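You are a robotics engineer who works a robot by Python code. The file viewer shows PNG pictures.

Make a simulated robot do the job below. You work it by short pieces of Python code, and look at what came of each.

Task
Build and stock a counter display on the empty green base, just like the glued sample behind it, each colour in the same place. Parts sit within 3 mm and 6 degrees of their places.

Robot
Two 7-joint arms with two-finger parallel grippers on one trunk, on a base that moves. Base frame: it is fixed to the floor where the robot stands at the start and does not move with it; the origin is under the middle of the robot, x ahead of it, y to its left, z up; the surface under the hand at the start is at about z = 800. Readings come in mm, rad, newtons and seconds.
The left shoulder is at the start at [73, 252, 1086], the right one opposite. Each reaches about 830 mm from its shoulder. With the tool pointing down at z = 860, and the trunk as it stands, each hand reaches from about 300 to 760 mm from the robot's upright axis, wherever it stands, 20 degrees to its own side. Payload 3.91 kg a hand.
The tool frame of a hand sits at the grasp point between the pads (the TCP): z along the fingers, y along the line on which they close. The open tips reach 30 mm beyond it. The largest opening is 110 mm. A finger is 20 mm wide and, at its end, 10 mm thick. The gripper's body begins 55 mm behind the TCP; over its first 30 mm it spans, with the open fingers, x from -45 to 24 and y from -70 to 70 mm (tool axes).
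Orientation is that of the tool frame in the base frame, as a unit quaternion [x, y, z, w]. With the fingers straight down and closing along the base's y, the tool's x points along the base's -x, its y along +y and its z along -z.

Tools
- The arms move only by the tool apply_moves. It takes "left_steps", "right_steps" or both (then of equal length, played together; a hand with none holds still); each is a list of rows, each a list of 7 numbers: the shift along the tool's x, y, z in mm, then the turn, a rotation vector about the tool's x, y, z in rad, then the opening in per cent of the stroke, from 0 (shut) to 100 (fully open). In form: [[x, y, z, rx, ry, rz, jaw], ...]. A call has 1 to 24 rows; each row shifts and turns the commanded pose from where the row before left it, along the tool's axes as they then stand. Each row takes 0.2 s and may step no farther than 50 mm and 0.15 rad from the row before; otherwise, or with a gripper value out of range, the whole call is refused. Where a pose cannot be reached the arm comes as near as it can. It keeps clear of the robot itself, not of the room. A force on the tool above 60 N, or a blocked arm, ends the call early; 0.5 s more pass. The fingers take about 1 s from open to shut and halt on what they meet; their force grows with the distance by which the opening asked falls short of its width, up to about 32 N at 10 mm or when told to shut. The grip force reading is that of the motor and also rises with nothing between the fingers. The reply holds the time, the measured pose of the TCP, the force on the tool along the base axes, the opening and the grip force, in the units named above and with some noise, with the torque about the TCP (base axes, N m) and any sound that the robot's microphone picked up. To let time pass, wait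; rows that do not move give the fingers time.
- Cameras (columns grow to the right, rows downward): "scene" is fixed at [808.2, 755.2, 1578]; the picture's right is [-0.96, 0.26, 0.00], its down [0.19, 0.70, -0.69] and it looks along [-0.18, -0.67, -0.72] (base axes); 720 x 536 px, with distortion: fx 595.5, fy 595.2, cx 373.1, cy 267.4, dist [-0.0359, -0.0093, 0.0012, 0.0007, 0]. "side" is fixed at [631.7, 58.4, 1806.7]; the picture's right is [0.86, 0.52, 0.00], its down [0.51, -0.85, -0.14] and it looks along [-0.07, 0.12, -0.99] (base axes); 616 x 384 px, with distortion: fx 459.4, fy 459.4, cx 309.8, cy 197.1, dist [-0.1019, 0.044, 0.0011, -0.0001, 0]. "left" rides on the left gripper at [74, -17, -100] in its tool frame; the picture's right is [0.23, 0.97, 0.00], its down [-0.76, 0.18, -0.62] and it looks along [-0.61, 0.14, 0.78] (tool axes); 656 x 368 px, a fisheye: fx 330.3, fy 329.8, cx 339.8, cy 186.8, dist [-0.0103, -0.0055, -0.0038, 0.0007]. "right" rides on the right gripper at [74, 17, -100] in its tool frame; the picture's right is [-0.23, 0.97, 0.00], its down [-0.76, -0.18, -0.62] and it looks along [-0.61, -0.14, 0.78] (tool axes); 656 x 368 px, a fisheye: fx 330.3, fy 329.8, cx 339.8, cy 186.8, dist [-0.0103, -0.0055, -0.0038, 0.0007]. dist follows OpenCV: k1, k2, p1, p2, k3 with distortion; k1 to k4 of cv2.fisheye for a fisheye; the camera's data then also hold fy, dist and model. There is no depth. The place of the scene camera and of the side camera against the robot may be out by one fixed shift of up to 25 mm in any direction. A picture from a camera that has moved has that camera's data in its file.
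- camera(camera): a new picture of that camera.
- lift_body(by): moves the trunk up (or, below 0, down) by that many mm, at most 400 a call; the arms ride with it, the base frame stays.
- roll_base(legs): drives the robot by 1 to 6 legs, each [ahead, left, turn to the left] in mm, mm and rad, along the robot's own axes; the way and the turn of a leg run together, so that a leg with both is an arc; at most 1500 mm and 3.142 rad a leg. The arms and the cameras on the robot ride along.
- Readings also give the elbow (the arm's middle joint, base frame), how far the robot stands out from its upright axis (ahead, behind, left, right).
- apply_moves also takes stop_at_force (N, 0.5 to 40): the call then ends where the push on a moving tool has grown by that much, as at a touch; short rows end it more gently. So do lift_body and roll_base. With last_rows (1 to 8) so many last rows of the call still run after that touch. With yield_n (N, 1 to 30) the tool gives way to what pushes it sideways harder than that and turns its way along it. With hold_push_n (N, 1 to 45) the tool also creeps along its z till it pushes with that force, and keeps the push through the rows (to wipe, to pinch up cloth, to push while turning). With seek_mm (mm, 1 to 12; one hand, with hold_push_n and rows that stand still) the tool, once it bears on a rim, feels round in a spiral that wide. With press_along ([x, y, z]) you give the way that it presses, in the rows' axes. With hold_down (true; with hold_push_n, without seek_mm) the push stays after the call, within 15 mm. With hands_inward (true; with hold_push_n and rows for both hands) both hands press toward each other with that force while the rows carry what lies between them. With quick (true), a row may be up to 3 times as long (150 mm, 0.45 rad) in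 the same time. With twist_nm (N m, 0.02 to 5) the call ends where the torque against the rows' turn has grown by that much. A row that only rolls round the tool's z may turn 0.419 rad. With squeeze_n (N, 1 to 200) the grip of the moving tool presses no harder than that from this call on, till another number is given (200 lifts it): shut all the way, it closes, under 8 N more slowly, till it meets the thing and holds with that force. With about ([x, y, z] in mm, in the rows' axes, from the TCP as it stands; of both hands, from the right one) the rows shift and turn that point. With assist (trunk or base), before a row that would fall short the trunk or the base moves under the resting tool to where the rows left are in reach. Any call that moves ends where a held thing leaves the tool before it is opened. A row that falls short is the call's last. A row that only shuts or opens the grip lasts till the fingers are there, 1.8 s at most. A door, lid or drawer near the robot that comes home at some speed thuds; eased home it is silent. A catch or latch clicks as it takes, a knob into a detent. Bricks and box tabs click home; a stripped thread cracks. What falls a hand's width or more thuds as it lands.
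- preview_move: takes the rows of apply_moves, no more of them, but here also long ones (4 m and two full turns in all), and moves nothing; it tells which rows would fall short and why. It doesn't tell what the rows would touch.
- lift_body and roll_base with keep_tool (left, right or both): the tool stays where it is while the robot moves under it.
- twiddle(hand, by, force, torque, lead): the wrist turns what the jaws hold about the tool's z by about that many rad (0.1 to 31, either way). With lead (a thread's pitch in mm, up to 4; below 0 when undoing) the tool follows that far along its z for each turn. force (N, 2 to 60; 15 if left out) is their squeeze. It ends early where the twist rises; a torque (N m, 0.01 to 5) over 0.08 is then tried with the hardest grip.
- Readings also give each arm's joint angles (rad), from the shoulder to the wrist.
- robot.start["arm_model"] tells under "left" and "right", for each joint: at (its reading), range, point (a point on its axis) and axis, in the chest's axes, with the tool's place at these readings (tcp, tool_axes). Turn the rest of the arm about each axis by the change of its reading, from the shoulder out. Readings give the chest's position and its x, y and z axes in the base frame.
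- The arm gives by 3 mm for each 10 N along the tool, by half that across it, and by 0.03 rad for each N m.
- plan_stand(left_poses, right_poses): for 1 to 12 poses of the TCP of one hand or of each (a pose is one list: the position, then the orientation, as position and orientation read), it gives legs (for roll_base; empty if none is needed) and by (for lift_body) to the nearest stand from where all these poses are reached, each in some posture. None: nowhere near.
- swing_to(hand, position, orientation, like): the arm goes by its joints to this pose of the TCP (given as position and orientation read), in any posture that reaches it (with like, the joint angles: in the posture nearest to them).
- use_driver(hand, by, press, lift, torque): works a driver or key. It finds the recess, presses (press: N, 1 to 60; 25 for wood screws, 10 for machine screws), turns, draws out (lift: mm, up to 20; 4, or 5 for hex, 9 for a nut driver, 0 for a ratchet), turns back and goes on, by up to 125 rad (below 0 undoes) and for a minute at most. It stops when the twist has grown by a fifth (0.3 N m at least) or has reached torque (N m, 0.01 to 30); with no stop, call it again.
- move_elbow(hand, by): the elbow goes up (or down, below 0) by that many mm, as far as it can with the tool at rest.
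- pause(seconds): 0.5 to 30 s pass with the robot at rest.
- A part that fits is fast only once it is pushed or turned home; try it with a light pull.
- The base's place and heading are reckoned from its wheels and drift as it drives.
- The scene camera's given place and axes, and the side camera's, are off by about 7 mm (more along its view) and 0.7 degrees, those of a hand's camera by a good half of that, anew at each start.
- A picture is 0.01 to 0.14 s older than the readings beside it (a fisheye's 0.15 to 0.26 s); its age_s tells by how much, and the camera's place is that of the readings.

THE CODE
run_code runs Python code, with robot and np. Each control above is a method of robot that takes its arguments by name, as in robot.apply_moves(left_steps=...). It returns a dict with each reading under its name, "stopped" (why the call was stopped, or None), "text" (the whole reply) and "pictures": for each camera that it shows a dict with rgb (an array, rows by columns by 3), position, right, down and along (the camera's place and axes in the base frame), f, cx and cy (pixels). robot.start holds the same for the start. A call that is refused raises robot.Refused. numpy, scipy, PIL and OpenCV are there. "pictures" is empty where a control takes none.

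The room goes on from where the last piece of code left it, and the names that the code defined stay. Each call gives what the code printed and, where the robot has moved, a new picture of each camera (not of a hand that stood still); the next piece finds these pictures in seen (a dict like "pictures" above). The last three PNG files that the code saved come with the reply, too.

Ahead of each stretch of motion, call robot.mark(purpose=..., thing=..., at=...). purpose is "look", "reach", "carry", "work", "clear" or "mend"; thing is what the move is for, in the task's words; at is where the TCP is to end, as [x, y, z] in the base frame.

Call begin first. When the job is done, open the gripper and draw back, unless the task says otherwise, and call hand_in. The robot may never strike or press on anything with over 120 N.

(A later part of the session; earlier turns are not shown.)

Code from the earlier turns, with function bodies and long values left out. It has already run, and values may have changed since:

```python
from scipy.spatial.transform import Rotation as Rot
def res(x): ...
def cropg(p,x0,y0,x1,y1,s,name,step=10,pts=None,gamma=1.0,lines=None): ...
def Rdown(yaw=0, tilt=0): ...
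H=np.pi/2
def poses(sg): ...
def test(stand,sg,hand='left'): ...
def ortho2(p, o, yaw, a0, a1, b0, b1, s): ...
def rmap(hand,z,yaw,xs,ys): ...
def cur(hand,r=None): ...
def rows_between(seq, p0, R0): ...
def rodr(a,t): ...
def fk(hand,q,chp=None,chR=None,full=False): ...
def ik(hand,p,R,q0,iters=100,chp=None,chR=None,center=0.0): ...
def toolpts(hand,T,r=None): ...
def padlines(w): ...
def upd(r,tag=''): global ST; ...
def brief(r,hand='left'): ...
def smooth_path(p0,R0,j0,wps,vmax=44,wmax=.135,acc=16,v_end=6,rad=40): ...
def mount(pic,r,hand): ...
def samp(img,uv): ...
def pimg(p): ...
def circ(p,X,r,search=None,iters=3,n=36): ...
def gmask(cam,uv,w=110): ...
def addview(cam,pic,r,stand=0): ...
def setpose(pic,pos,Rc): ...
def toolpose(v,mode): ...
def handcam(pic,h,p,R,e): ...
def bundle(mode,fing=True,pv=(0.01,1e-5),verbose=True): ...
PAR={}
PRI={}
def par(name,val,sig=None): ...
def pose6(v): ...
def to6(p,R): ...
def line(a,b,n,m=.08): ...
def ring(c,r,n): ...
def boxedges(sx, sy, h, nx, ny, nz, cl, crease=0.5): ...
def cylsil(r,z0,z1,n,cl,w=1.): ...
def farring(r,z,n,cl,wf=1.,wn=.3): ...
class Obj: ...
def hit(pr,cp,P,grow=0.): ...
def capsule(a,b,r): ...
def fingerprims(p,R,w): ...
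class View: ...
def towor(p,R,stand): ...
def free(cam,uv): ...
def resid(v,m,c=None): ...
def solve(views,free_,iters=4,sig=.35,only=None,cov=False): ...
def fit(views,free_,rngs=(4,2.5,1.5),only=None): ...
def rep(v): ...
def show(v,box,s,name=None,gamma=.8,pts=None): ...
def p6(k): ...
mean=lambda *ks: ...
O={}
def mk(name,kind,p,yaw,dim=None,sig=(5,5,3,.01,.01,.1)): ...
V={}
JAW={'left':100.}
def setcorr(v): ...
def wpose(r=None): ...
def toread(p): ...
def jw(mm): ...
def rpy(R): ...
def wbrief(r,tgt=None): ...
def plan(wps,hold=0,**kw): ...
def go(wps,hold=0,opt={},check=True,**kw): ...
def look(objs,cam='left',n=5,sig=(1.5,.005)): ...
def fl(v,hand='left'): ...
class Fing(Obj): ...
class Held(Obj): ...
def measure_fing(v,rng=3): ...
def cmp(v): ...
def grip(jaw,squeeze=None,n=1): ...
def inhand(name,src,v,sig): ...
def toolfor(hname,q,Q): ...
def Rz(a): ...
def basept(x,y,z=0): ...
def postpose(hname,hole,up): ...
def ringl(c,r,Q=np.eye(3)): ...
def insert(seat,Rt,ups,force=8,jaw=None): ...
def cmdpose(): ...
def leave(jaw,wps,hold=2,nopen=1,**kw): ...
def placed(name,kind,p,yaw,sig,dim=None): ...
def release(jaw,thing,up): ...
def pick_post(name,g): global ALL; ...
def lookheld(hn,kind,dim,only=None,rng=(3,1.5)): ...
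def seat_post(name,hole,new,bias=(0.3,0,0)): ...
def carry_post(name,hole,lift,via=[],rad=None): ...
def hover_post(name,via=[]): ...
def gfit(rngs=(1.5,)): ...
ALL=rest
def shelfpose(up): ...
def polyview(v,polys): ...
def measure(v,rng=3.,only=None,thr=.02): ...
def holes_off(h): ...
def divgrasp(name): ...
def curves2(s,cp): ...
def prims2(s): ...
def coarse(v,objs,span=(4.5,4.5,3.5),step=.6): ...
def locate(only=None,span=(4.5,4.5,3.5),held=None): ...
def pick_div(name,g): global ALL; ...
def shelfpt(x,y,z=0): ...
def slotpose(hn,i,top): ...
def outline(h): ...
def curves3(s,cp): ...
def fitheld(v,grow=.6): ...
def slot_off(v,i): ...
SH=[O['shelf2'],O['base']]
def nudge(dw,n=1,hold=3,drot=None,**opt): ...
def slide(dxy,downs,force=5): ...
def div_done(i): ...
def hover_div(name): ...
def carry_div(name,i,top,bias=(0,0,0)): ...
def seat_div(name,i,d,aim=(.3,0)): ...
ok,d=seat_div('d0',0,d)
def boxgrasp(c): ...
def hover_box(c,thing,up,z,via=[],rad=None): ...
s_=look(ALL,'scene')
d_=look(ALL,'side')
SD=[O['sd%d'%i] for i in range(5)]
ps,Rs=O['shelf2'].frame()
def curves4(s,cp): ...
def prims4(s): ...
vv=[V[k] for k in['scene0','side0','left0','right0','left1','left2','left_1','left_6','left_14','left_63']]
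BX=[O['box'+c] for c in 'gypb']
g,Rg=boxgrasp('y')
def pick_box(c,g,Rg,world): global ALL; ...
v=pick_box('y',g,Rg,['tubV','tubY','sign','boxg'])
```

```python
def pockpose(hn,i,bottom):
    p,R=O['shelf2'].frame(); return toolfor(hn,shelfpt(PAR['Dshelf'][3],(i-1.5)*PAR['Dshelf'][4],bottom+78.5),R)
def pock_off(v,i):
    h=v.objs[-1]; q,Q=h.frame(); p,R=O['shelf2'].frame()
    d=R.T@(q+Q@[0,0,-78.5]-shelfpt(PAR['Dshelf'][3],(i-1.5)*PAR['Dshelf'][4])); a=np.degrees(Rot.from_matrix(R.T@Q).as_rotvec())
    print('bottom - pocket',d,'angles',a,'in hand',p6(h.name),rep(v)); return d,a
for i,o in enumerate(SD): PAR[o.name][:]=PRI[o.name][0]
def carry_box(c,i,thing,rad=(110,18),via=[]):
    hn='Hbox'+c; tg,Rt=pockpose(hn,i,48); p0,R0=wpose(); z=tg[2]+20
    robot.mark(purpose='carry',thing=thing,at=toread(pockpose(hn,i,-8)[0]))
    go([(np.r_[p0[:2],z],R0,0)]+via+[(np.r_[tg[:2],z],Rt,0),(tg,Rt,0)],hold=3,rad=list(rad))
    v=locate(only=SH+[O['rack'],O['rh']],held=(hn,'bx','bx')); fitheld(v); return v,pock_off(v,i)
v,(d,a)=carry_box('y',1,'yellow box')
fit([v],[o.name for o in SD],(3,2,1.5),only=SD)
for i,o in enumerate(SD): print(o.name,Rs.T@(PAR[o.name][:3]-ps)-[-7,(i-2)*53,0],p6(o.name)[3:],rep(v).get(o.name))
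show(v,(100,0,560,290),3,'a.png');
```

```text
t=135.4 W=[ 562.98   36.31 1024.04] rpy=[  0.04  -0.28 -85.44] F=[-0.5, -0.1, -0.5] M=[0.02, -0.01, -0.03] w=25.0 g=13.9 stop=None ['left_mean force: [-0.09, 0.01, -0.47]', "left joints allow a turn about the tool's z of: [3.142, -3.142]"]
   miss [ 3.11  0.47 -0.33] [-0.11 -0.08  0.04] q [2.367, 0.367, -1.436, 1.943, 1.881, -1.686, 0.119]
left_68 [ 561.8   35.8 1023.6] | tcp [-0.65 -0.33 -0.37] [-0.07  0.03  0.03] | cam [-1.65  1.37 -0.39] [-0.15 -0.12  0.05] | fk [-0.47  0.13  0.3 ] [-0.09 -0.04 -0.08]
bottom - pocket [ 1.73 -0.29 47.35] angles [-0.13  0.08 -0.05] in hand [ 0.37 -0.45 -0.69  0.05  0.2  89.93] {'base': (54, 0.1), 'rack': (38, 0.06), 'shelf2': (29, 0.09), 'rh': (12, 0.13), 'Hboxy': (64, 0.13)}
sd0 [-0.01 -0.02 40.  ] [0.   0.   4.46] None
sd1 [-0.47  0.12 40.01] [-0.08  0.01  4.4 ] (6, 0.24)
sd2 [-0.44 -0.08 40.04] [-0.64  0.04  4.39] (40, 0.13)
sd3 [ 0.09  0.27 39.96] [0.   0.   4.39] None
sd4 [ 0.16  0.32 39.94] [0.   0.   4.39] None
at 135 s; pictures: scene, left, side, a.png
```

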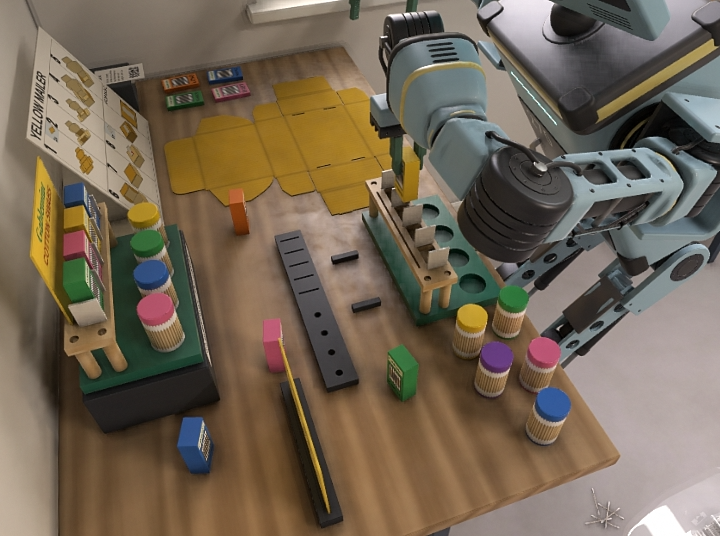

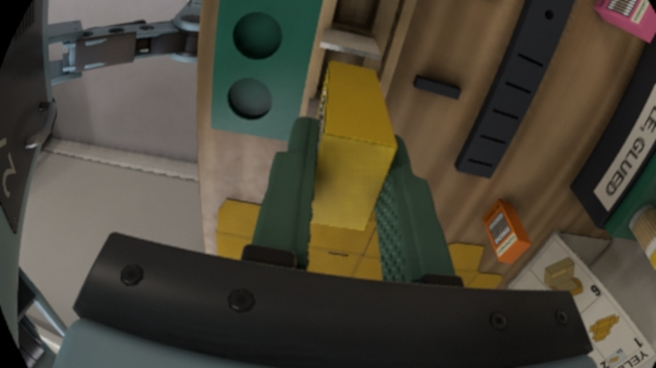

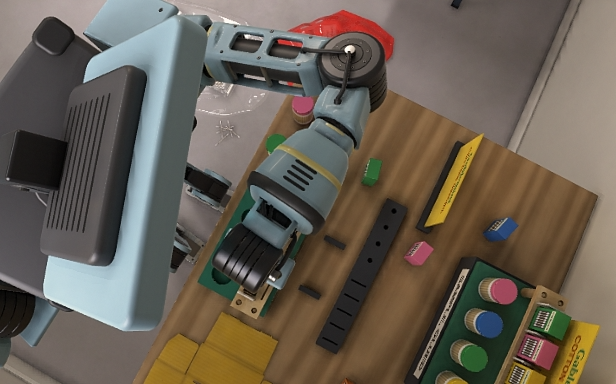

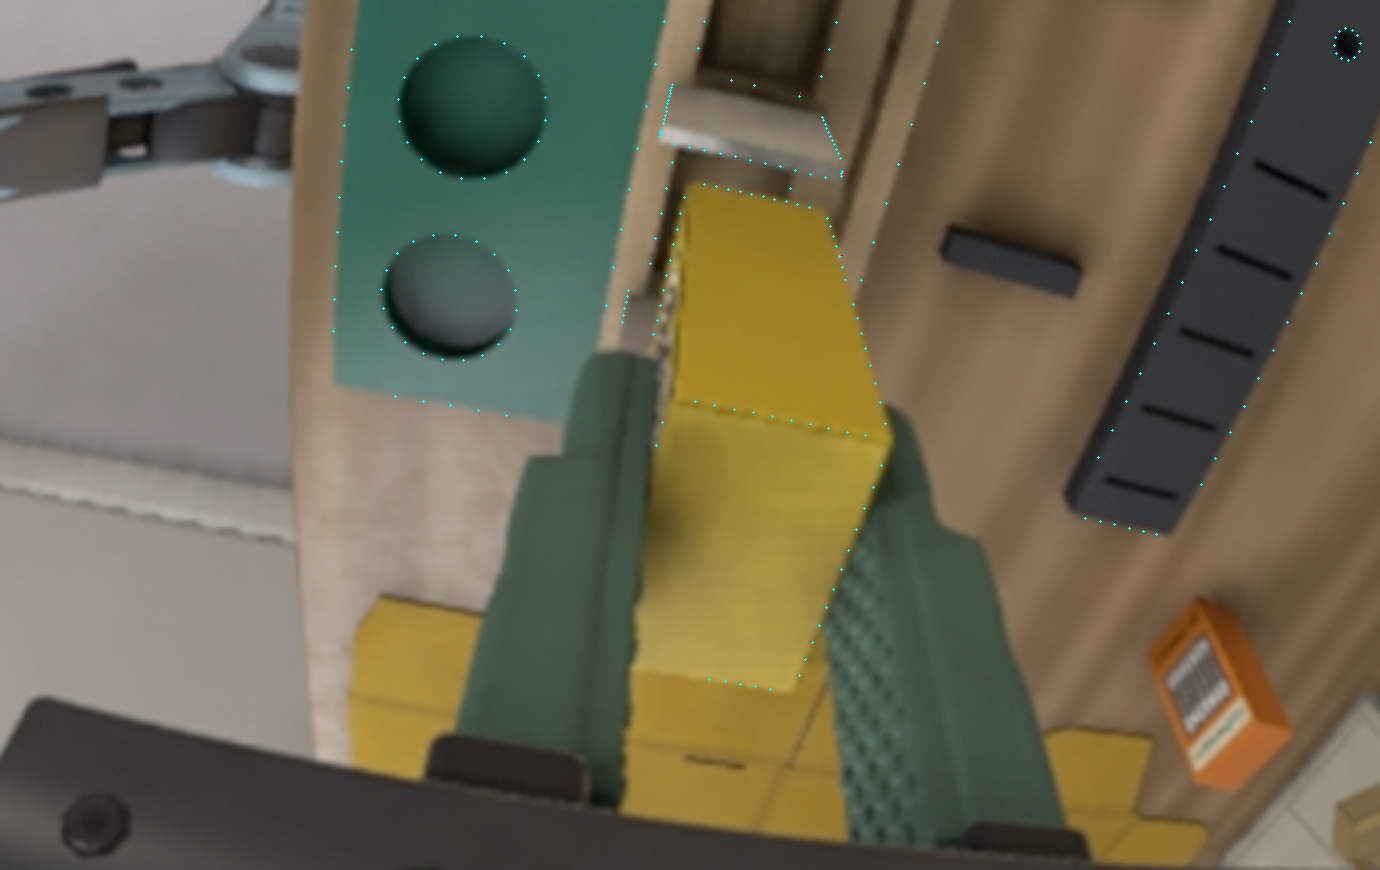

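```python
def seat_box(c,i,d,aim=(-.25,0)):
    hn='Hbox'+c; Rs=O['shelf2'].frame()[1]; W_=SH+[O['rack'],O['rh']]
    e=np.array(aim)-d[:2]; p0,R0=wpose(); t=p0+Rs@[e[0],e[1],0]
    go([(t-[0,0,8],R0,0),(t-[0,0,d[2]-3.5],R0,0)],hold=3,rad=4,acc=5,v_end=2)
    v=locate(only=W_,held=(hn,'bx','bx')); d,a=pock_off(v,i); e=np.array(aim)-d[:2]
    if np.abs(e).max()>1.3:
        nudge(Rs@[e[0],e[1],-max(d[2]-1.5,0)]); v=locate(only=W_,held=(hn,'bx','bx')); d,a=pock_off(v,i); e=np.array(aim)-d[:2]
    z0=d[2]; assert z0>0
    r=slide(e,[z0*.3,z0*.85,z0+1.5,z0+4,z0+6.5,z0+9,z0+11,z0+11,z0+11])
    v=locate(only=W_,held=(hn,'bx','bx')); fitheld(v); d,a=pock_off(v,i)
    ok=d[2]<-7
    if ok:
        o=Obj('sb%d'%i,'bx',to6(*v.objs[-1].frame()),(1,1,.4,.002,.002,.02)); O[o.name]=o; ALL.append(o)
    return ok,d
ok,d=seat_box('y',1,d); print(ok)
```

```text
t=137.1 W=[557.38  36.03 979.38] rpy=[ -0.12  -0.31 -85.51] F=[-0.5, 0.8, -0.2] M=[0.03, 0.02, -0.02] w=25.0 g=13.5 stop=None ['left_mean force: [-0.18, 0.0, 0.1]', "left joints allow a turn about the tool's z of: [3.142, -3.142]"]
   miss [-2.4   0.06 -0.35] [ 0. -0.  0.] q [2.293, 0.377, -1.485, 2.0, 1.792, -1.634, 0.145]
left_69 [558.8  36.8 980.4] | tcp [0.77 0.41 0.63] [-0.07  0.02  0.06] | cam [-0.61  1.41  0.14] [-0.19 -0.09 -0.02] | fk [-0.65  0.55  0.36] [-0.12 -0.06 -0.01]
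bottom - pocket [-1.16  0.85  4.14] angles [-0.13  0.07 -0.03] in hand [ 0.37 -0.45 -0.69  0.05  0.2  89.93] {'base': (54, 0.09), 'rack': (40, 0.08), 'shelf2': (26, 0.09), 'rh': (12, 0.13)}
t=139.3 W=[559.69  34.87 968.07] rpy=[ -0.11  -0.15 -85.49] F=[0.8, 0.2, 0.4] M=[0.01, -0.04, 0.01] w=25.0 g=14.2 stop=stopped in row 8 (left hand): the force on the tool changed by as much as was asked; the commanded pose now lies on the row's line, as far along as the tool got ["left joints allow a turn about the tool's z of: [3.142, -3.142]", "stopped in row 8 (left hand): the force on the tool changed by as much as was asked; the commanded pose now lies on the row's line, as far along as the tool got"]
left_70 [560.6  35.  967.4] | tcp [ 1.65  0.52 -0.02] [-0.13  0.02  0.05] | cam [-1.    0.63 -0.73] [-0.04  0.07  0.04] | fk [-0.31  0.54  0.48] [-0.11  0.04 -0.01]
bottom - pocket [ 0.51 -0.98 -9.03] angles [-0.07  0.11 -0.02] in hand [ 0.37 -0.36 -0.91  0.01  0.16 89.94] {'base': (54, 0.1), 'rack': (40, 0.08), 'shelf2': (31, 0.09), 'rh': (12, 0.14), 'Hboxy': (35, 0.25)}
True
at 139 s; pictures: scene, left, side
```

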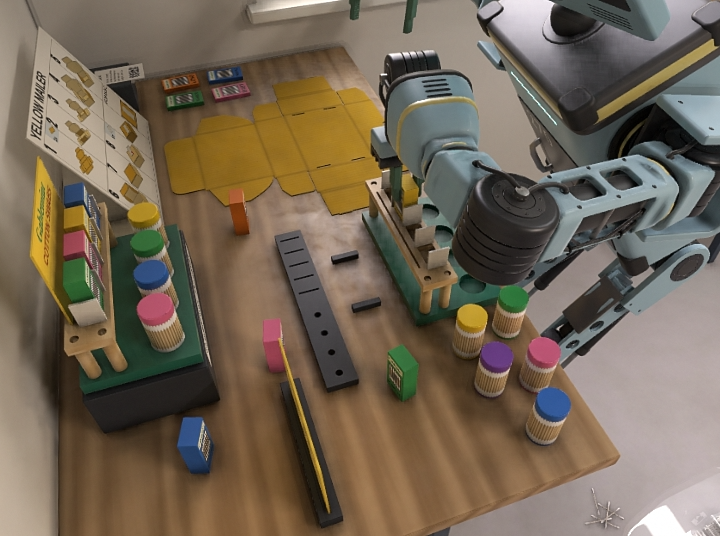

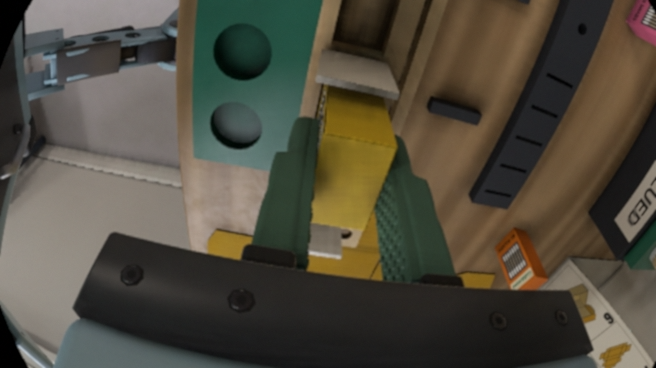

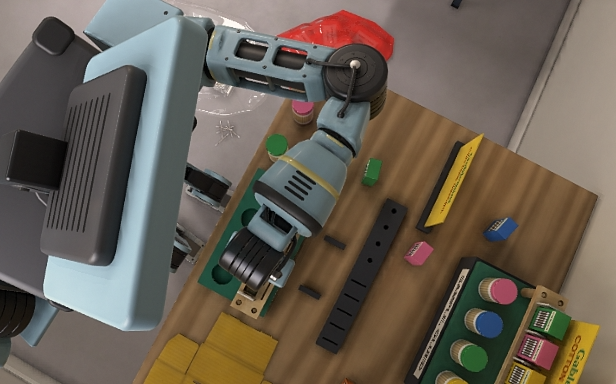

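```python
GZ={'y':880.6,'p':884.,'g':880.6,'b':880.6}
def boxgrasp(c): return np.r_[PAR['box'+c][:2],GZ[c]],Rdown(PAR['box'+c][5]-H)
release(jw(40),'yellow box',45)
g,Rg=hover_box('p','pink box',54,1005)
v=locate(only=[O[k] for k in('boxp','rack','rh','holder','sign','shelf2','base')]); print(rep(v)); print('off',v.tool()[0]-g,rpy(v.tool()[1]))
s_=look(ALL,'scene'); cropg(s_.cam(),215,215,365,400,5,'a.png',gamma=.8);
```

```text
t=139.8 W=[560.58  34.98 967.43] rpy=[ -0.11  -0.21 -85.5 ] F=[0.3, 0.5, 0.0] M=[-0.03, 0.0, 0.0] w=40.1 g=0.0 stop=None ['left_mean force: [-0.22, 0.5, 0.19]', "left joints allow a turn about the tool's z of: [3.142, -3.142]"]
t=142.9 W=[823.4  209.29 925.23] rpy=[ -0.1    0.11 -97.66] F=[-0.7, -0.3, 0.4] M=[0.05, -0.02, 0.02] w=40.1 g=0.0 stop=None ['left_mean force: [-0.2, 0.05, 0.13]', "left joints allow a turn about the tool's z of: [1.745, -4.014]"]
   miss [ 2.49 -1.08 -0.77] [0.12 0.08 0.12] q [2.136, 0.415, -1.517, 1.021, 1.557, -1.642, -1.103]
left_71 [821.2 207.7 925.5] | tcp [-0.55 -1.04  0.25] [ 0.    0.   -0.09] | cam [-0.08  0.46 -0.01] [-0.01  0.04  0.03] | fk [0.59 0.33 1.28] [ 0.08 -0.02  0.07]
{'base': (23, 0.12), 'rack': (18, 0.14), 'boxp': (93, 0.53), 'shelf2': (5, 0.2), 'rh': (33, 0.09)}
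off [ 0.29 -2.63 41.49] [ -0.1    0.24 -97.8 ]
at 143 s; pictures: scene, left, side, a.png
```

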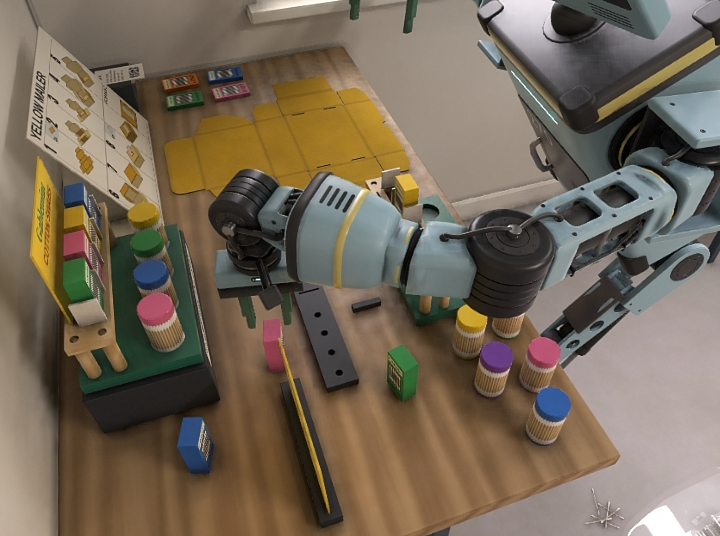

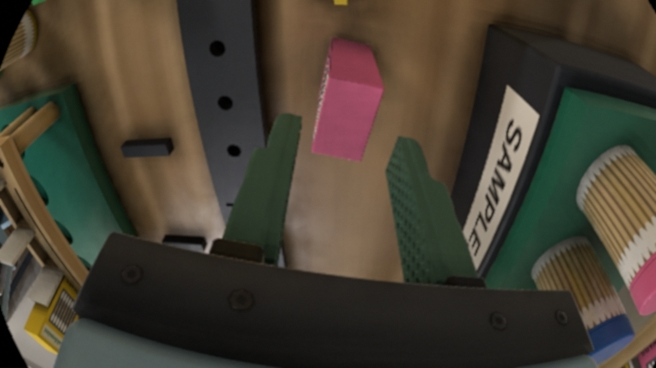

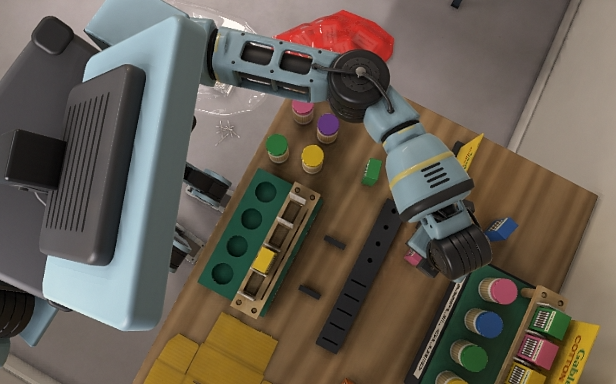

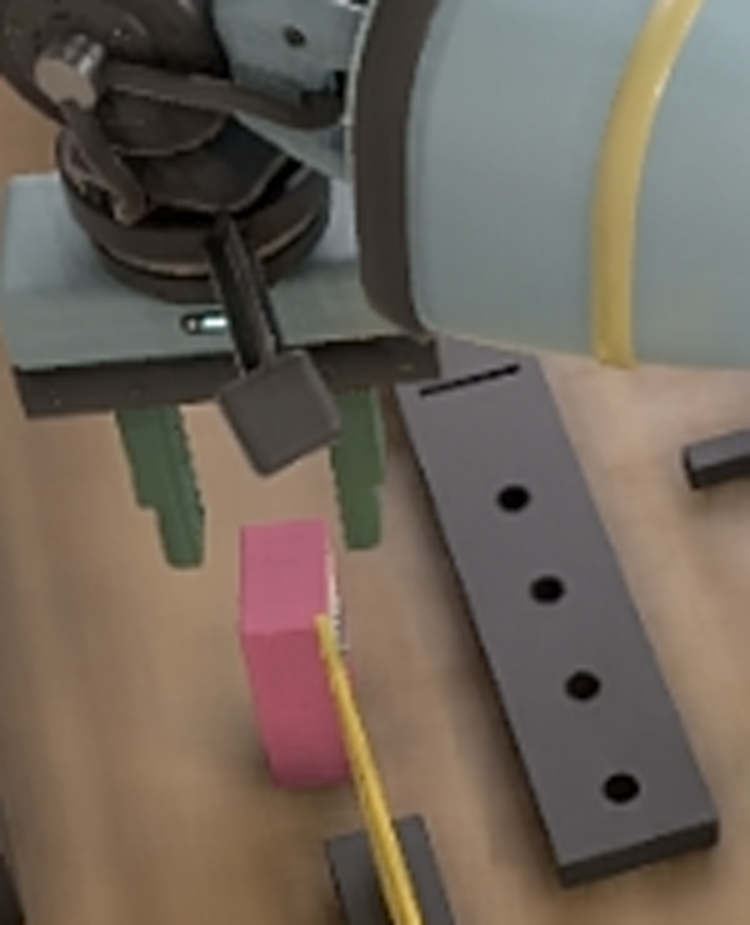

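```python
fit([V['scene0'],V['side0'],V['left2'],v],['boxp','V'+v.name],(2,1.5),only=[O[k] for k in('boxp','rack','rh','base')]); setcorr(v); print(p6('boxp'),rep(v))
g,Rg=boxgrasp('p')
v=pick_box('p',g,Rg,['rh','rack','base'])
show(v,(240,20,460,260),4.5,'a.png')
v,(d,a)=carry_box('p',2,'pink box')
```

```text
[820.81 210.42 878.75  -0.    -0.    -8.08] {'shelf2': (5, 0.33), 'base': (23, 0.1), 'rack': (18, 0.15), 'boxp': (94, 0.49), 'rh': (33, 0.09)}
t=144.2 W=[818.78 211.06 883.79] rpy=[ -0.21  -0.28 -98.43] F=[-0.1, 0.4, -0.3] M=[0.0, 0.0, 0.01] w=40.1 g=0.2 stop=None ['left_mean force: [0.22, -0.18, 0.02]', "left joints allow a turn about the tool's z of: [1.745, -4.014]"]
   miss [-2.03  0.64 -0.21] [-0.24  0.24 -0.36] q [2.089, 0.429, -1.557, 1.033, 1.557, -1.566, -1.114]
left_73 [820.2 210.9 884. ] | tcp [ 0.75 -1.22  0.37] [ 0.05 -0.15  0.01] | cam [-0.33  0.43 -0.66] [ 0.09 -0.13 -0.09] | fk [0.13 1.32 0.68] [ 0.04 -0.11  0.03]
off [-0.62  0.43  0.01] [ -0.09  -0.19 -98.34] {'base': (14, 0.29), 'rack': (16, 0.2), 'boxp': (80, 0.36), 'rh': (35, 0.11)}
in hand [ 0.32  0.68 -5.26  0.09  0.19 90.27]
t=145.8 W=[821.5  209.26 886.21] rpy=[ -0.09  -0.19 -98.34] F=[0.7, -0.2, -1.2] M=[-0.01, 0.0, 0.03] w=24.7 g=15.3 stop=None ['left_mean force: [-0.01, -0.05, 0.08]', "left joints allow a turn about the tool's z of: [1.745, -4.014]"]
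in hand [ 0.5  -0.27 -5.95  0.15  0.18 90.13] {'Hboxp': (57, 0.28)}
t=148.9 W=[ 556.13   88.93 1029.41] rpy=[  0.07   0.12 -85.94] F=[-0.3, 0.2, -0.4] M=[0.0, 0.02, 0.02] w=24.7 g=15.1 stop=None ['left_mean force: [0.01, -0.02, -0.49]', "left joints allow a turn about the tool's z of: [3.142, -3.142]"]
   miss [ 0.49  0.16 -0.1 ] [ 0.3  -0.2  -0.28] q [2.428, 0.539, -1.478, 2.061, 1.934, -1.663, 0.052]
left_75 [ 555.1   91.1 1028.3] | tcp [-0.28  0.92 -0.72] [-0.14 -0.05  0.2 ] | cam [-0.    1.4   1.64] [-0.14 -0.12  0.03] | fk [0.3  1.61 0.07] [-0.05  0.03  0.13]
bottom - pocket [-0.21  2.7  46.77] angles [ 0.24 -0.23 -0.29] in hand [ 0.47 -0.45 -5.99  0.27  0.32 89.93] {'base': (70, 0.11), 'rack': (41, 0.07), 'shelf2': (28, 0.1), 'rh': (24, 0.11), 'Hboxp': (66, 0.21)}
at 149 s; pictures: scene, left, side, a.png
```

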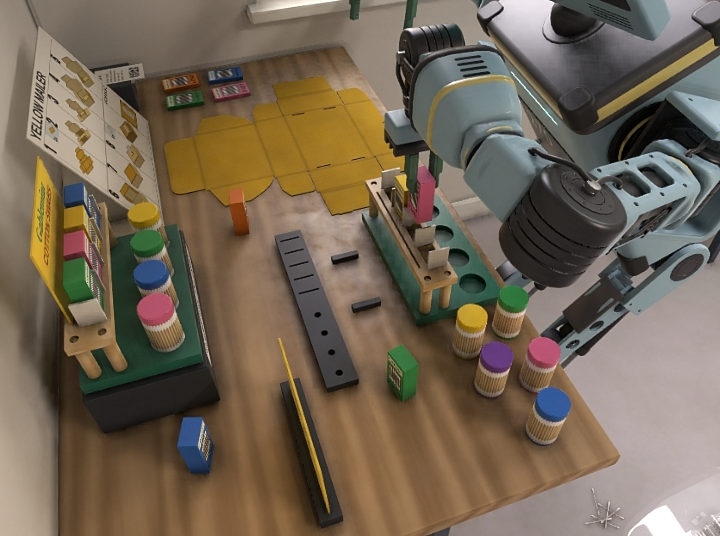

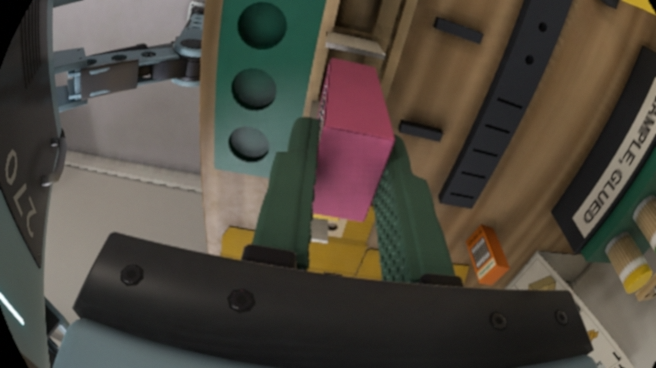

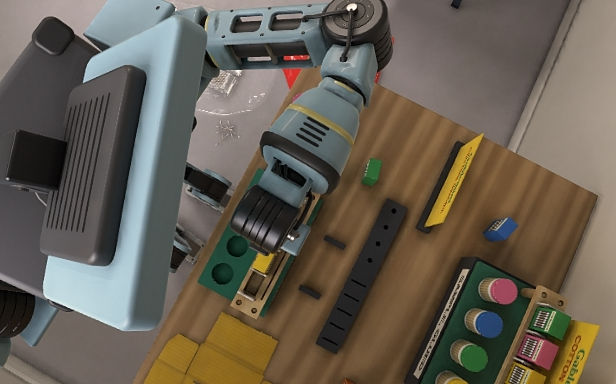

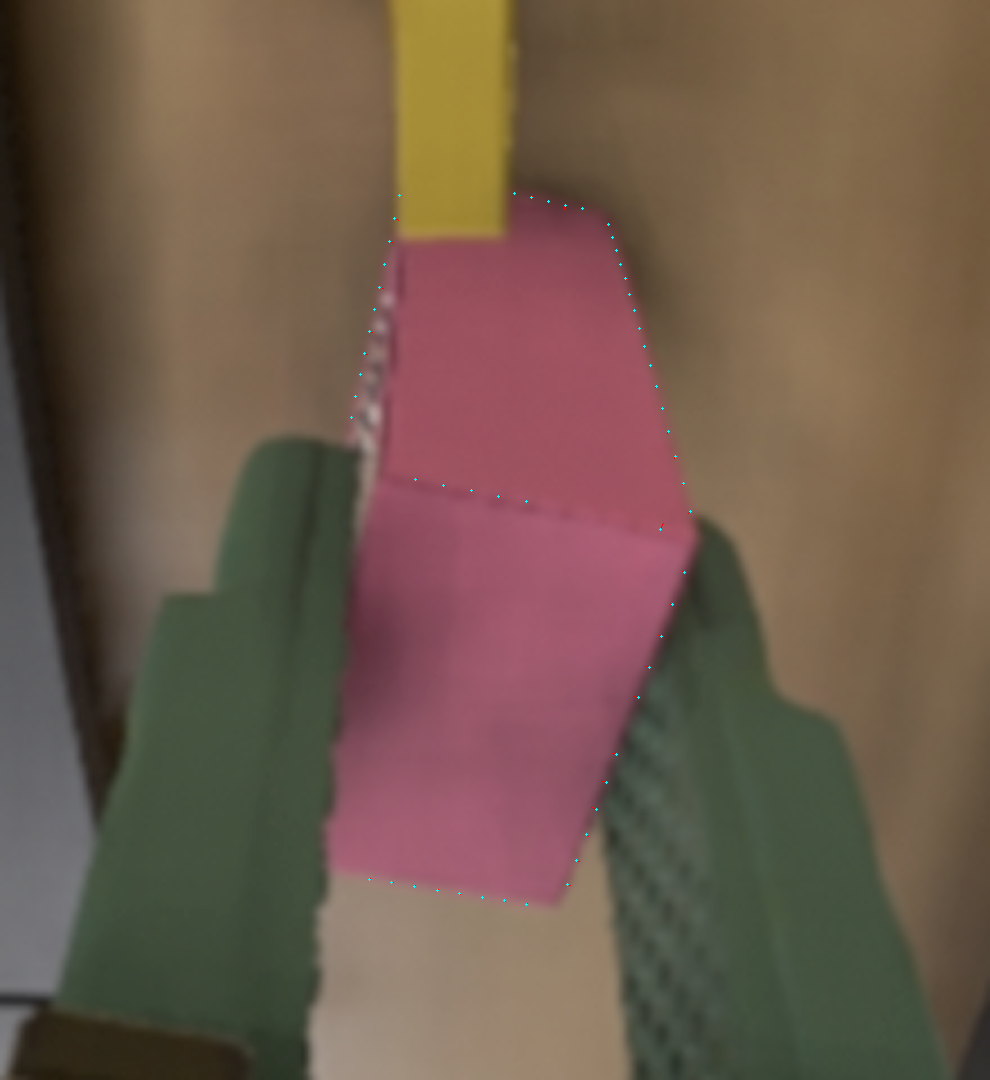

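```python
def seat_box(c,i,d,aim=(-.15,0),W_=None):
    hn='Hbox'+c; Rs=O['shelf2'].frame()[1]; W_=W_ or SH+[O['rack'],O['rh']]
    e=(np.array(aim)-d[:2])*.85; p0,R0=wpose(); t=p0+Rs@[e[0],e[1],0]
    go([(t-[0,0,6],R0,0),(t-[0,0,d[2]-3.5],R0,0)],hold=3,rad=3,acc=5,v_end=2)
    v=locate(only=W_,held=(hn,'bx','bx')); d,a=pock_off(v,i); e=np.array(aim)-d[:2]
    if np.abs(e).max()>1.3:
        nudge(Rs@[e[0]*.7,e[1]*.7,-max(d[2]-1.5,0)]); v=locate(only=W_,held=(hn,'bx','bx')); d,a=pock_off(v,i); e=np.array(aim)-d[:2]
    z0=d[2]; assert z0>0
    r=slide(e*.6,[z0*.3,z0*.85,z0+1.5,z0+4,z0+6.5,z0+9,z0+11.5,z0+11.5,z0+11.5])
    v=locate(only=W_,held=(hn,'bx','bx')); fitheld(v); d,a=pock_off(v,i)
    ok=d[2]<-7
    if ok:
        o=Obj('sb%d'%i,'bx',to6(*v.objs[-1].frame()),(1,1,.4,.002,.002,.02)); O[o.name]=o; ALL.append(o)
    return ok,d
ok,d=seat_box('p',2,d); print(ok)
```

```text
t=150.6 W=[555.9   91.27 984.42] rpy=[ -0.05  -0.22 -85.18] F=[-0.1, 0.3, -0.4] M=[-0.05, 0.0, 0.01] w=24.7 g=15.4 stop=None ['left_mean force: [-0.35, 0.07, 0.11]', "left joints allow a turn about the tool's z of: [3.142, -3.142]"]
   miss [ 0.57  2.48 -0.63] [-0.16 -0.01  0.57] q [2.37, 0.541, -1.545, 2.103, 1.843, -1.595, 0.079]
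left_76 [556.1  88.9 985.1] | tcp [-0.02 -1.45 -0.03] [-0.04 -0.07 -0.33] | cam [-0.66  0.47 -0.75] [-0.17 -0.05 -0.44] | fk [-0.27  1.32  0.49] [-0.16  0.02 -0.45]
bottom - pocket [0.69 0.33 3.56] angles [ 0.17 -0.25 -0.25] in hand [ 0.47 -0.45 -5.99  0.27  0.32 89.93] {'base': (73, 0.13), 'rack': (44, 0.07), 'shelf2': (33, 0.1), 'rh': (27, 0.12)}
t=151.9 W=[554.16  86.59 982.81] rpy=[ -0.02  -0.13 -85.71] F=[-0.3, -0.3, 0.6] M=[0.02, -0.03, -0.02] w=24.7 g=15.3 stop=stopped in row 4 (left hand): the force on the tool changed by as much as was asked; the commanded pose now lies on the row's line, as far along as the tool got ["left joints allow a turn about the tool's z of: [3.142, -3.142]", "stopped in row 4 (left hand): the force on the tool changed by as much as was asked; the commanded pose now lies on the row's line, as far along as the tool got"]
left_77 [555.6  89.2 982.4] | tcp [ 1.44  1.13 -0.41] [-0.08 -0.08  0.12] | cam [ 0.1   1.26 -0.73] [-0.21 -0.07  0.  ] | fk [0.32 1.9  0.12] [-0.16 -0.02  0.09]
bottom - pocket [0.08 0.56 1.02] angles [ 0.06 -0.17  0.23] in hand [ 0.4  -0.46 -5.85  0.18  0.24 89.96] {'base': (73, 0.12), 'rack': (41, 0.09), 'shelf2': (29, 0.08), 'rh': (29, 0.09), 'Hboxp': (47, 0.34)}
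False
at 152 s; pictures: scene, left, side
```

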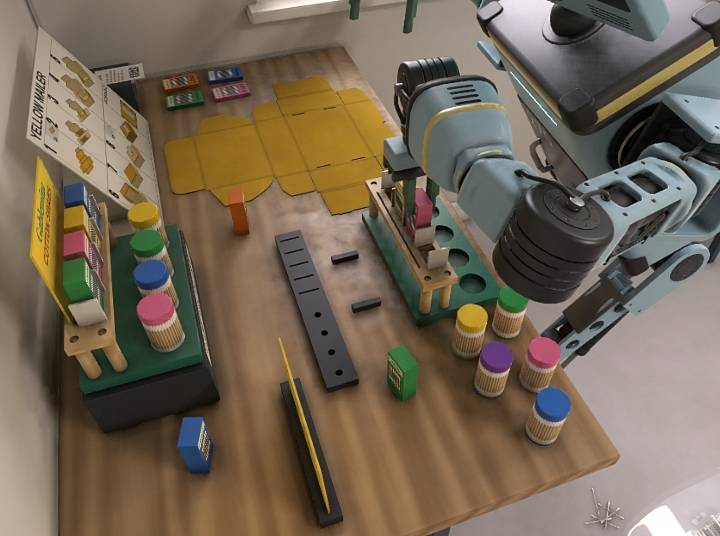

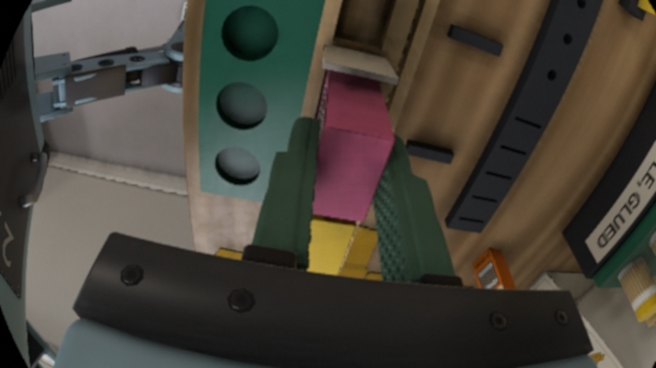

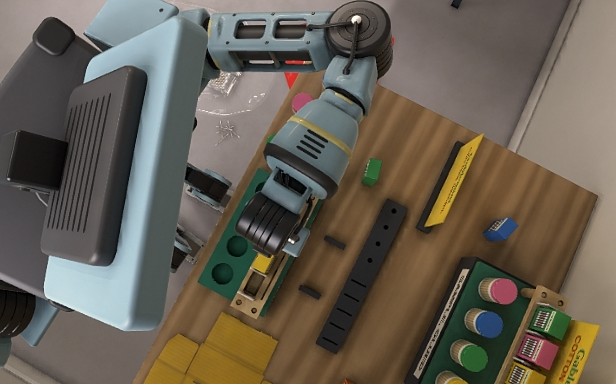

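```python
W_=SH+[O['rack'],O['rh']]; hn='Hboxp'
nudge(Rs@[0,-.9,0])
v=locate(only=W_,held=(hn,'bx','bx')); d,a=pock_off(v,2)
e=np.array([0,-.5])-d[:2]; z0=d[2]
if np.abs(e).max()<.9:
    r=slide(e*.5,[z0*.5,z0+1.5,z0+4,z0+6.5,z0+9,z0+11.5,z0+11.5,z0+11.5])
    v=locate(only=W_,held=(hn,'bx','bx')); fitheld(v); d,a=pock_off(v,2)
```

```text
t=152.7 W=[556.72  89.08 981.94] rpy=[ -0.01  -0.17 -85.26] F=[-0.2, -0.4, -1.1] M=[-0.03, -0.01, -0.01] w=24.7 g=14.9 stop=None ['left_mean force: [0.33, 0.04, 0.04]', "left joints allow a turn about the tool's z of: [3.142, -3.142]"]
left_78 [555.3  88.2 982.4] | tcp [-0.02  0.21  0.05] [-0.07 -0.07  0.12] | cam [ 0.15 -0.24 -0.17] [-0.18 -0.11 -0.06] | fk [0.17 1.45 0.17] [-0.18 -0.01  0.08]
bottom - pocket [-0.38 -0.41  0.98] angles [ 0.07 -0.16  0.23] in hand [ 0.4  -0.46 -5.85  0.18  0.24 89.96] {'base': (73, 0.11), 'rack': (41, 0.1), 'shelf2': (25, 0.14), 'rh': (29, 0.1)}
t=154.6 W=[555.26  88.46 973.9 ] rpy=[ -0.02  -0.16 -85.26] F=[0.7, -0.2, 1.7] M=[-0.01, 0.0, -0.03] w=24.7 g=15.6 stop=stopped in row 7 (left hand): the force on the tool changed by as much as was asked; the commanded pose now lies on the row's line, as far along as the tool got ["left joints allow a turn about the tool's z of: [3.142, -3.142]", "stopped in row 7 (left hand): the force on the tool changed by as much as was asked; the commanded pose now lies on the row's line, as far along as the tool got"]
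left_79 [555.6  88.1 972.7] | tcp [ 0.37 -0.14 -1.14] [-0.12 -0.05  0.13] | cam [-0.15  1.26 -2.7 ] [-0.19 -0.09 -0.04] | fk [-0.15  1.75  0.25] [-0.19  0.04 -0.01]
bottom - pocket [-0.31 -0.5  -8.61] angles [0.   0.02 0.23] in hand [ 0.31 -0.52 -5.76  0.02  0.23 89.94] {'base': (73, 0.12), 'rack': (41, 0.07), 'shelf2': (25, 0.13), 'rh': (29, 0.09), 'Hboxp': (38, 0.22)}
at 155 s; pictures: scene, left, side
```

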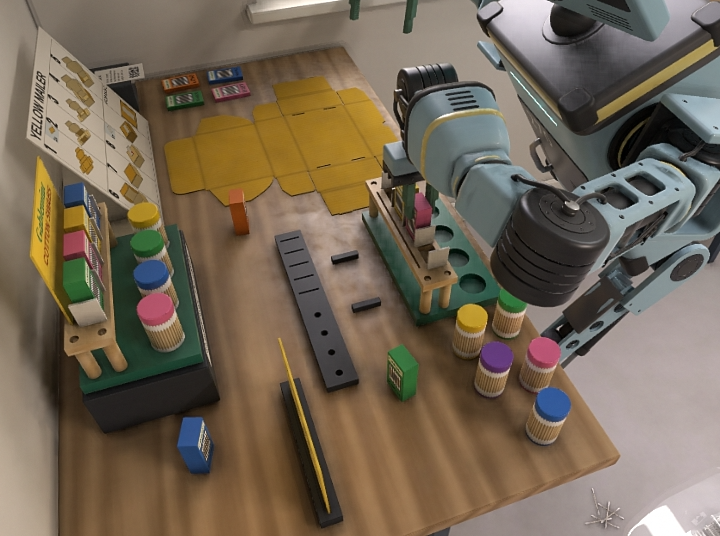

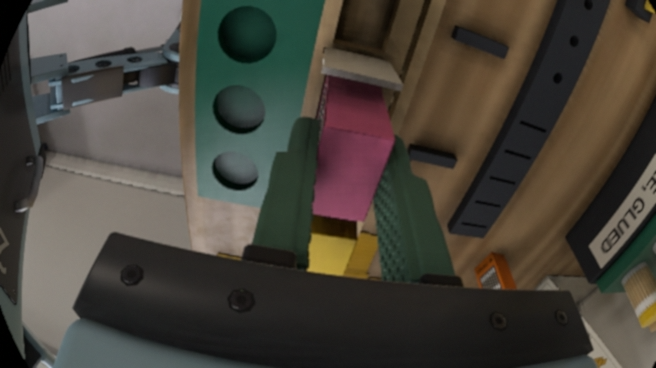

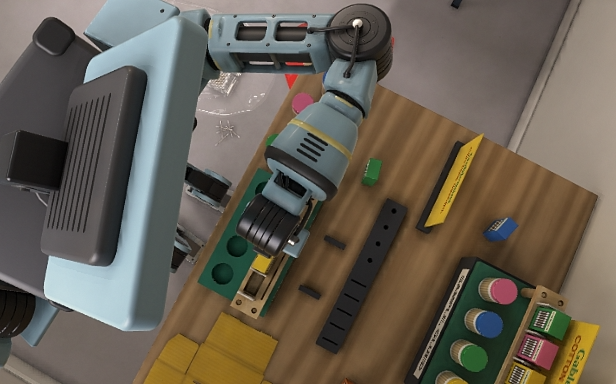

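```python
o=Obj('sb2','bx',to6(*v.objs[-1].frame()),(1,1,.4,.002,.002,.02)); O[o.name]=o; ALL.append(o)
release(jw(40),'pink box',45)
g,Rg=hover_box('g','green box',50,1005)
W2=['rh','rack','base','shelf2','tubY','tubV','holder']
v=locate(only=[O[k] for k in W2+['boxg']]); print(rep(v)); print('off',v.tool()[0]-g,rpy(v.tool()[1]))
assert np.abs((v.tool()[0]-g)[:2]).max()<5
v=pick_box('g',g,Rg,W2)
v,(d,a)=carry_box('g',3,'green box',rad=(75,18))
```

```text
t=155.2 W=[555.65  88.11 972.61] rpy=[ -0.04  -0.2  -85.25] F=[-0.3, 0.5, -0.3] M=[0.0, -0.03, 0.02] w=39.7 g=0.0 stop=None ['left_mean force: [-0.29, -0.15, 0.36]', "left joints allow a turn about the tool's z of: [3.142, -3.142]"]
t=157.9 W=[648.25 308.46 922.01] rpy=[  0.06   0.19 -73.45] F=[-0.7, 0.2, -0.3] M=[0.0, 0.03, 0.0] w=39.7 g=0.2 stop=None ['left_mean force: [-0.46, 0.0, -0.09]', "left joints allow a turn about the tool's z of: [2.443, -3.316]"]
   miss [ 0.49 -0.23 -0.59] [ 0.2  -0.01  0.15] q [2.227, 1.045, -1.616, 1.92, 1.642, -1.609, -0.412]
left_80 [646.8 307.9 923.1] | tcp [-1.03 -0.68 -0.04] [-0.1  -0.1   0.06] | cam [-0.82  0.56 -1.12] [-0.09 -0.16  0.03] | fk [-0.37  1.19  0.51] [-0.16 -0.24  0.14]
{'base': (40, 0.22), 'rack': (11, 0.15), 'holder': (19, 0.31), 'boxg': (94, 0.4), 'tubY': (50, 0.26), 'tubV': (7, 0.53), 'shelf2': (5, 0.13), 'rh': (20, 0.15)}
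off [-0.91 -0.76 42.5 ] [  0.11   0.19 -73.52]
t=159.2 W=[646.65 307.33 881.5 ] rpy=[ -0.21  -0.33 -73.62] F=[1.0, -0.5, -0.4] M=[0.04, -0.03, 0.02] w=39.7 g=0.1 stop=None ['left_mean force: [0.1, 0.15, -0.32]', "left joints allow a turn about the tool's z of: [2.443, -3.316]"]
   miss [-1.11 -1.36  0.9 ] [-0.38  0.11 -0.02] q [2.142, 1.049, -1.637, 1.916, 1.574, -1.527, -0.419]
left_81 [649.  308.5 880.9] | tcp [ 1.37  0.52 -0.63] [-0.03 -0.11 -0.  ] | cam [-0.75  2.43  0.04] [-0.17 -0.1  -0.09] | fk [-0.18  0.73  0.31] [-0.17  0.   -0.09]
off [ 1.29 -0.17  0.32] [ -0.17  -0.26 -73.68] {'base': (19, 0.16), 'rack': (5, 0.04), 'holder': (12, 0.31), 'boxg': (89, 0.32), 'tubY': (50, 0.33), 'tubV': (16, 0.89)}
in hand [-0.53 -1.18 -2.16  0.17  0.26 90.08]
t=160.8 W=[649.05 308.52 881.02] rpy=[ -0.17  -0.26 -73.68] F=[0.4, -1.0, -0.5] M=[0.04, 0.0, 0.01] w=25.5 g=14.5 stop=None ['left_mean force: [-0.02, 0.03, -0.12]', "left joints allow a turn about the tool's z of: [2.443, -3.316]"]
in hand [-0.29 -0.31 -2.54  0.03  0.14 90.03] {'Hboxg': (65, 0.23)}
t=163.5 W=[ 553.3   141.66 1023.52] rpy=[  0.11  -0.04 -85.71] F=[0.1, -0.7, -0.8] M=[0.02, 0.02, -0.01] w=25.5 g=14.0 stop=None ['left_mean force: [-0.26, -0.18, -0.15]', "left joints allow a turn about the tool's z of: [2.967, -3.142]"]
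   miss [ 1.71  0.84 -2.61] [ 0.09 -0.14 -0.14] q [2.424, 0.698, -1.471, 2.143, 1.936, -1.688, -0.019]
left_83 [ 552.2  141.3 1024.9] | tcp [0.29 0.13 0.77] [-0.2  -0.07  0.03] | cam [ 0.33  1.19 -1.28] [-0.2  -0.19 -0.02] | fk [-0.08  1.34  0.44] [-0.19  0.01  0.08]
bottom - pocket [ 0.85  0.26 46.88] angles [-0.11 -0.07 -0.04] in hand [-0.32 -0.22 -2.45  0.02  0.12 90.1 ] {'base': (81, 0.09), 'rack': (41, 0.06), 'shelf2': (38, 0.12), 'rh': (41, 0.1), 'Hboxg': (62, 0.32)}
at 164 s; pictures: scene, left, side
```

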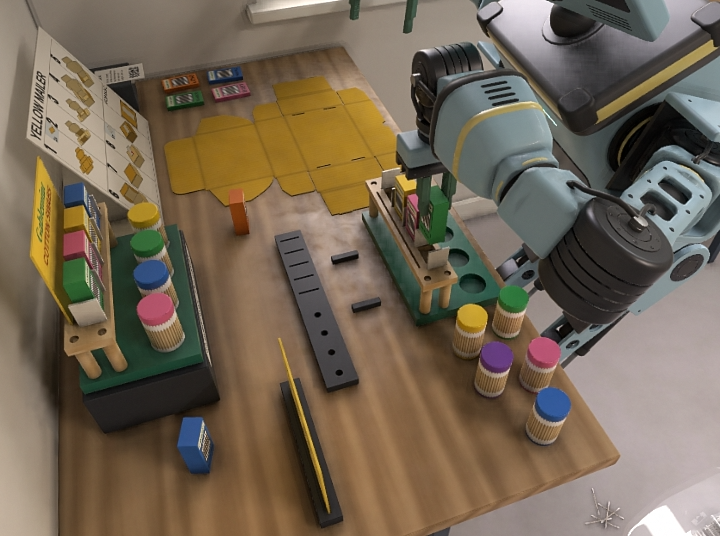

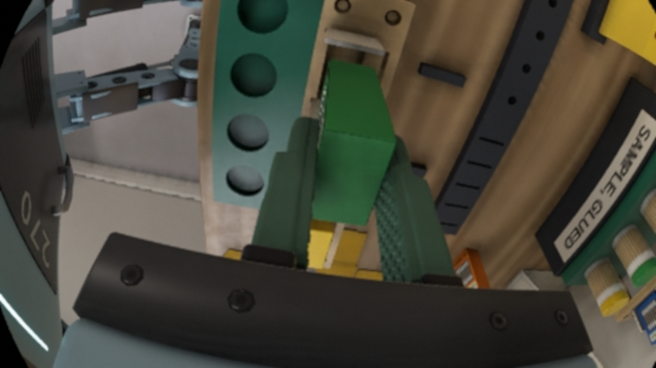

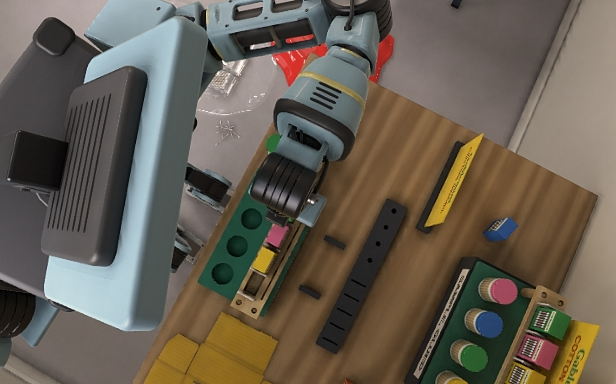

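```python
ok,d=seat_box('g',3,d,aim=(0,-.45)); print(ok)
```

```text
t=165.2 W=[551.22 141.17 982.62] rpy=[  0.05  -0.21 -85.68] F=[-0.2, -0.5, -0.4] M=[0.01, 0.0, 0.0] w=25.5 g=14.3 stop=None ['left_mean force: [0.28, -0.29, -0.42]', "left joints allow a turn about the tool's z of: [2.967, -3.142]"]
   miss [-0.32  0.56  1.08] [0. 0. 0.] q [2.351, 0.712, -1.532, 2.197, 1.833, -1.621, -0.003]
left_84 [551.6 141.8 981.6] | tcp [ 0.66  0.75 -0.29] [-0.21 -0.08 -0.01] | cam [-0.03  1.62 -0.25] [-0.15 -0.08 -0.01] | fk [ 0.82  0.56 -0.21] [-0.18 -0.01  0.07]
bottom - pocket [0.28 0.81 3.52] angles [-0.12 -0.08 -0.08] in hand [-0.32 -0.22 -2.45  0.02  0.12 90.1 ] {'base': (78, 0.13), 'rack': (41, 0.07), 'shelf2': (40, 0.14), 'rh': (48, 0.1)}
t=166.7 W=[551.1  139.79 979.56] rpy=[  0.22  -0.22 -85.72] F=[2.1, 0.4, 0.4] M=[0.0, -0.01, 0.0] w=25.5 g=14.1 stop=stopped in row 5 (left hand): the force on the tool changed by as much as was asked; the commanded pose now lies on the row's line, as far along as the tool got ["left joints allow a turn about the tool's z of: [2.967, -3.142]", "stopped in row 5 (left hand): the force on the tool changed by as much as was asked; the commanded pose now lies on the row's line, as far along as the tool got"]
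left_85 [551.  139.8 978.7] | tcp [ 0.56  0.8  -1.16] [-0.24  0.06 -0.  ] | cam [0.49 1.23 0.62] [-0.15 -0.05  0.  ] | fk [1.46 0.25 0.14] [-0.28 -0.09  0.08]
bottom - pocket [-0.67 -0.79  0.76] angles [-0.02 -0.11 -0.19] in hand [-0.5  -0.47 -2.34  0.03  0.24 89.98] {'base': (78, 0.14), 'rack': (40, 0.07), 'shelf2': (34, 0.12), 'rh': (48, 0.11), 'Hboxg': (43, 0.38)}
False
at 167 s; pictures: scene, left, side
```

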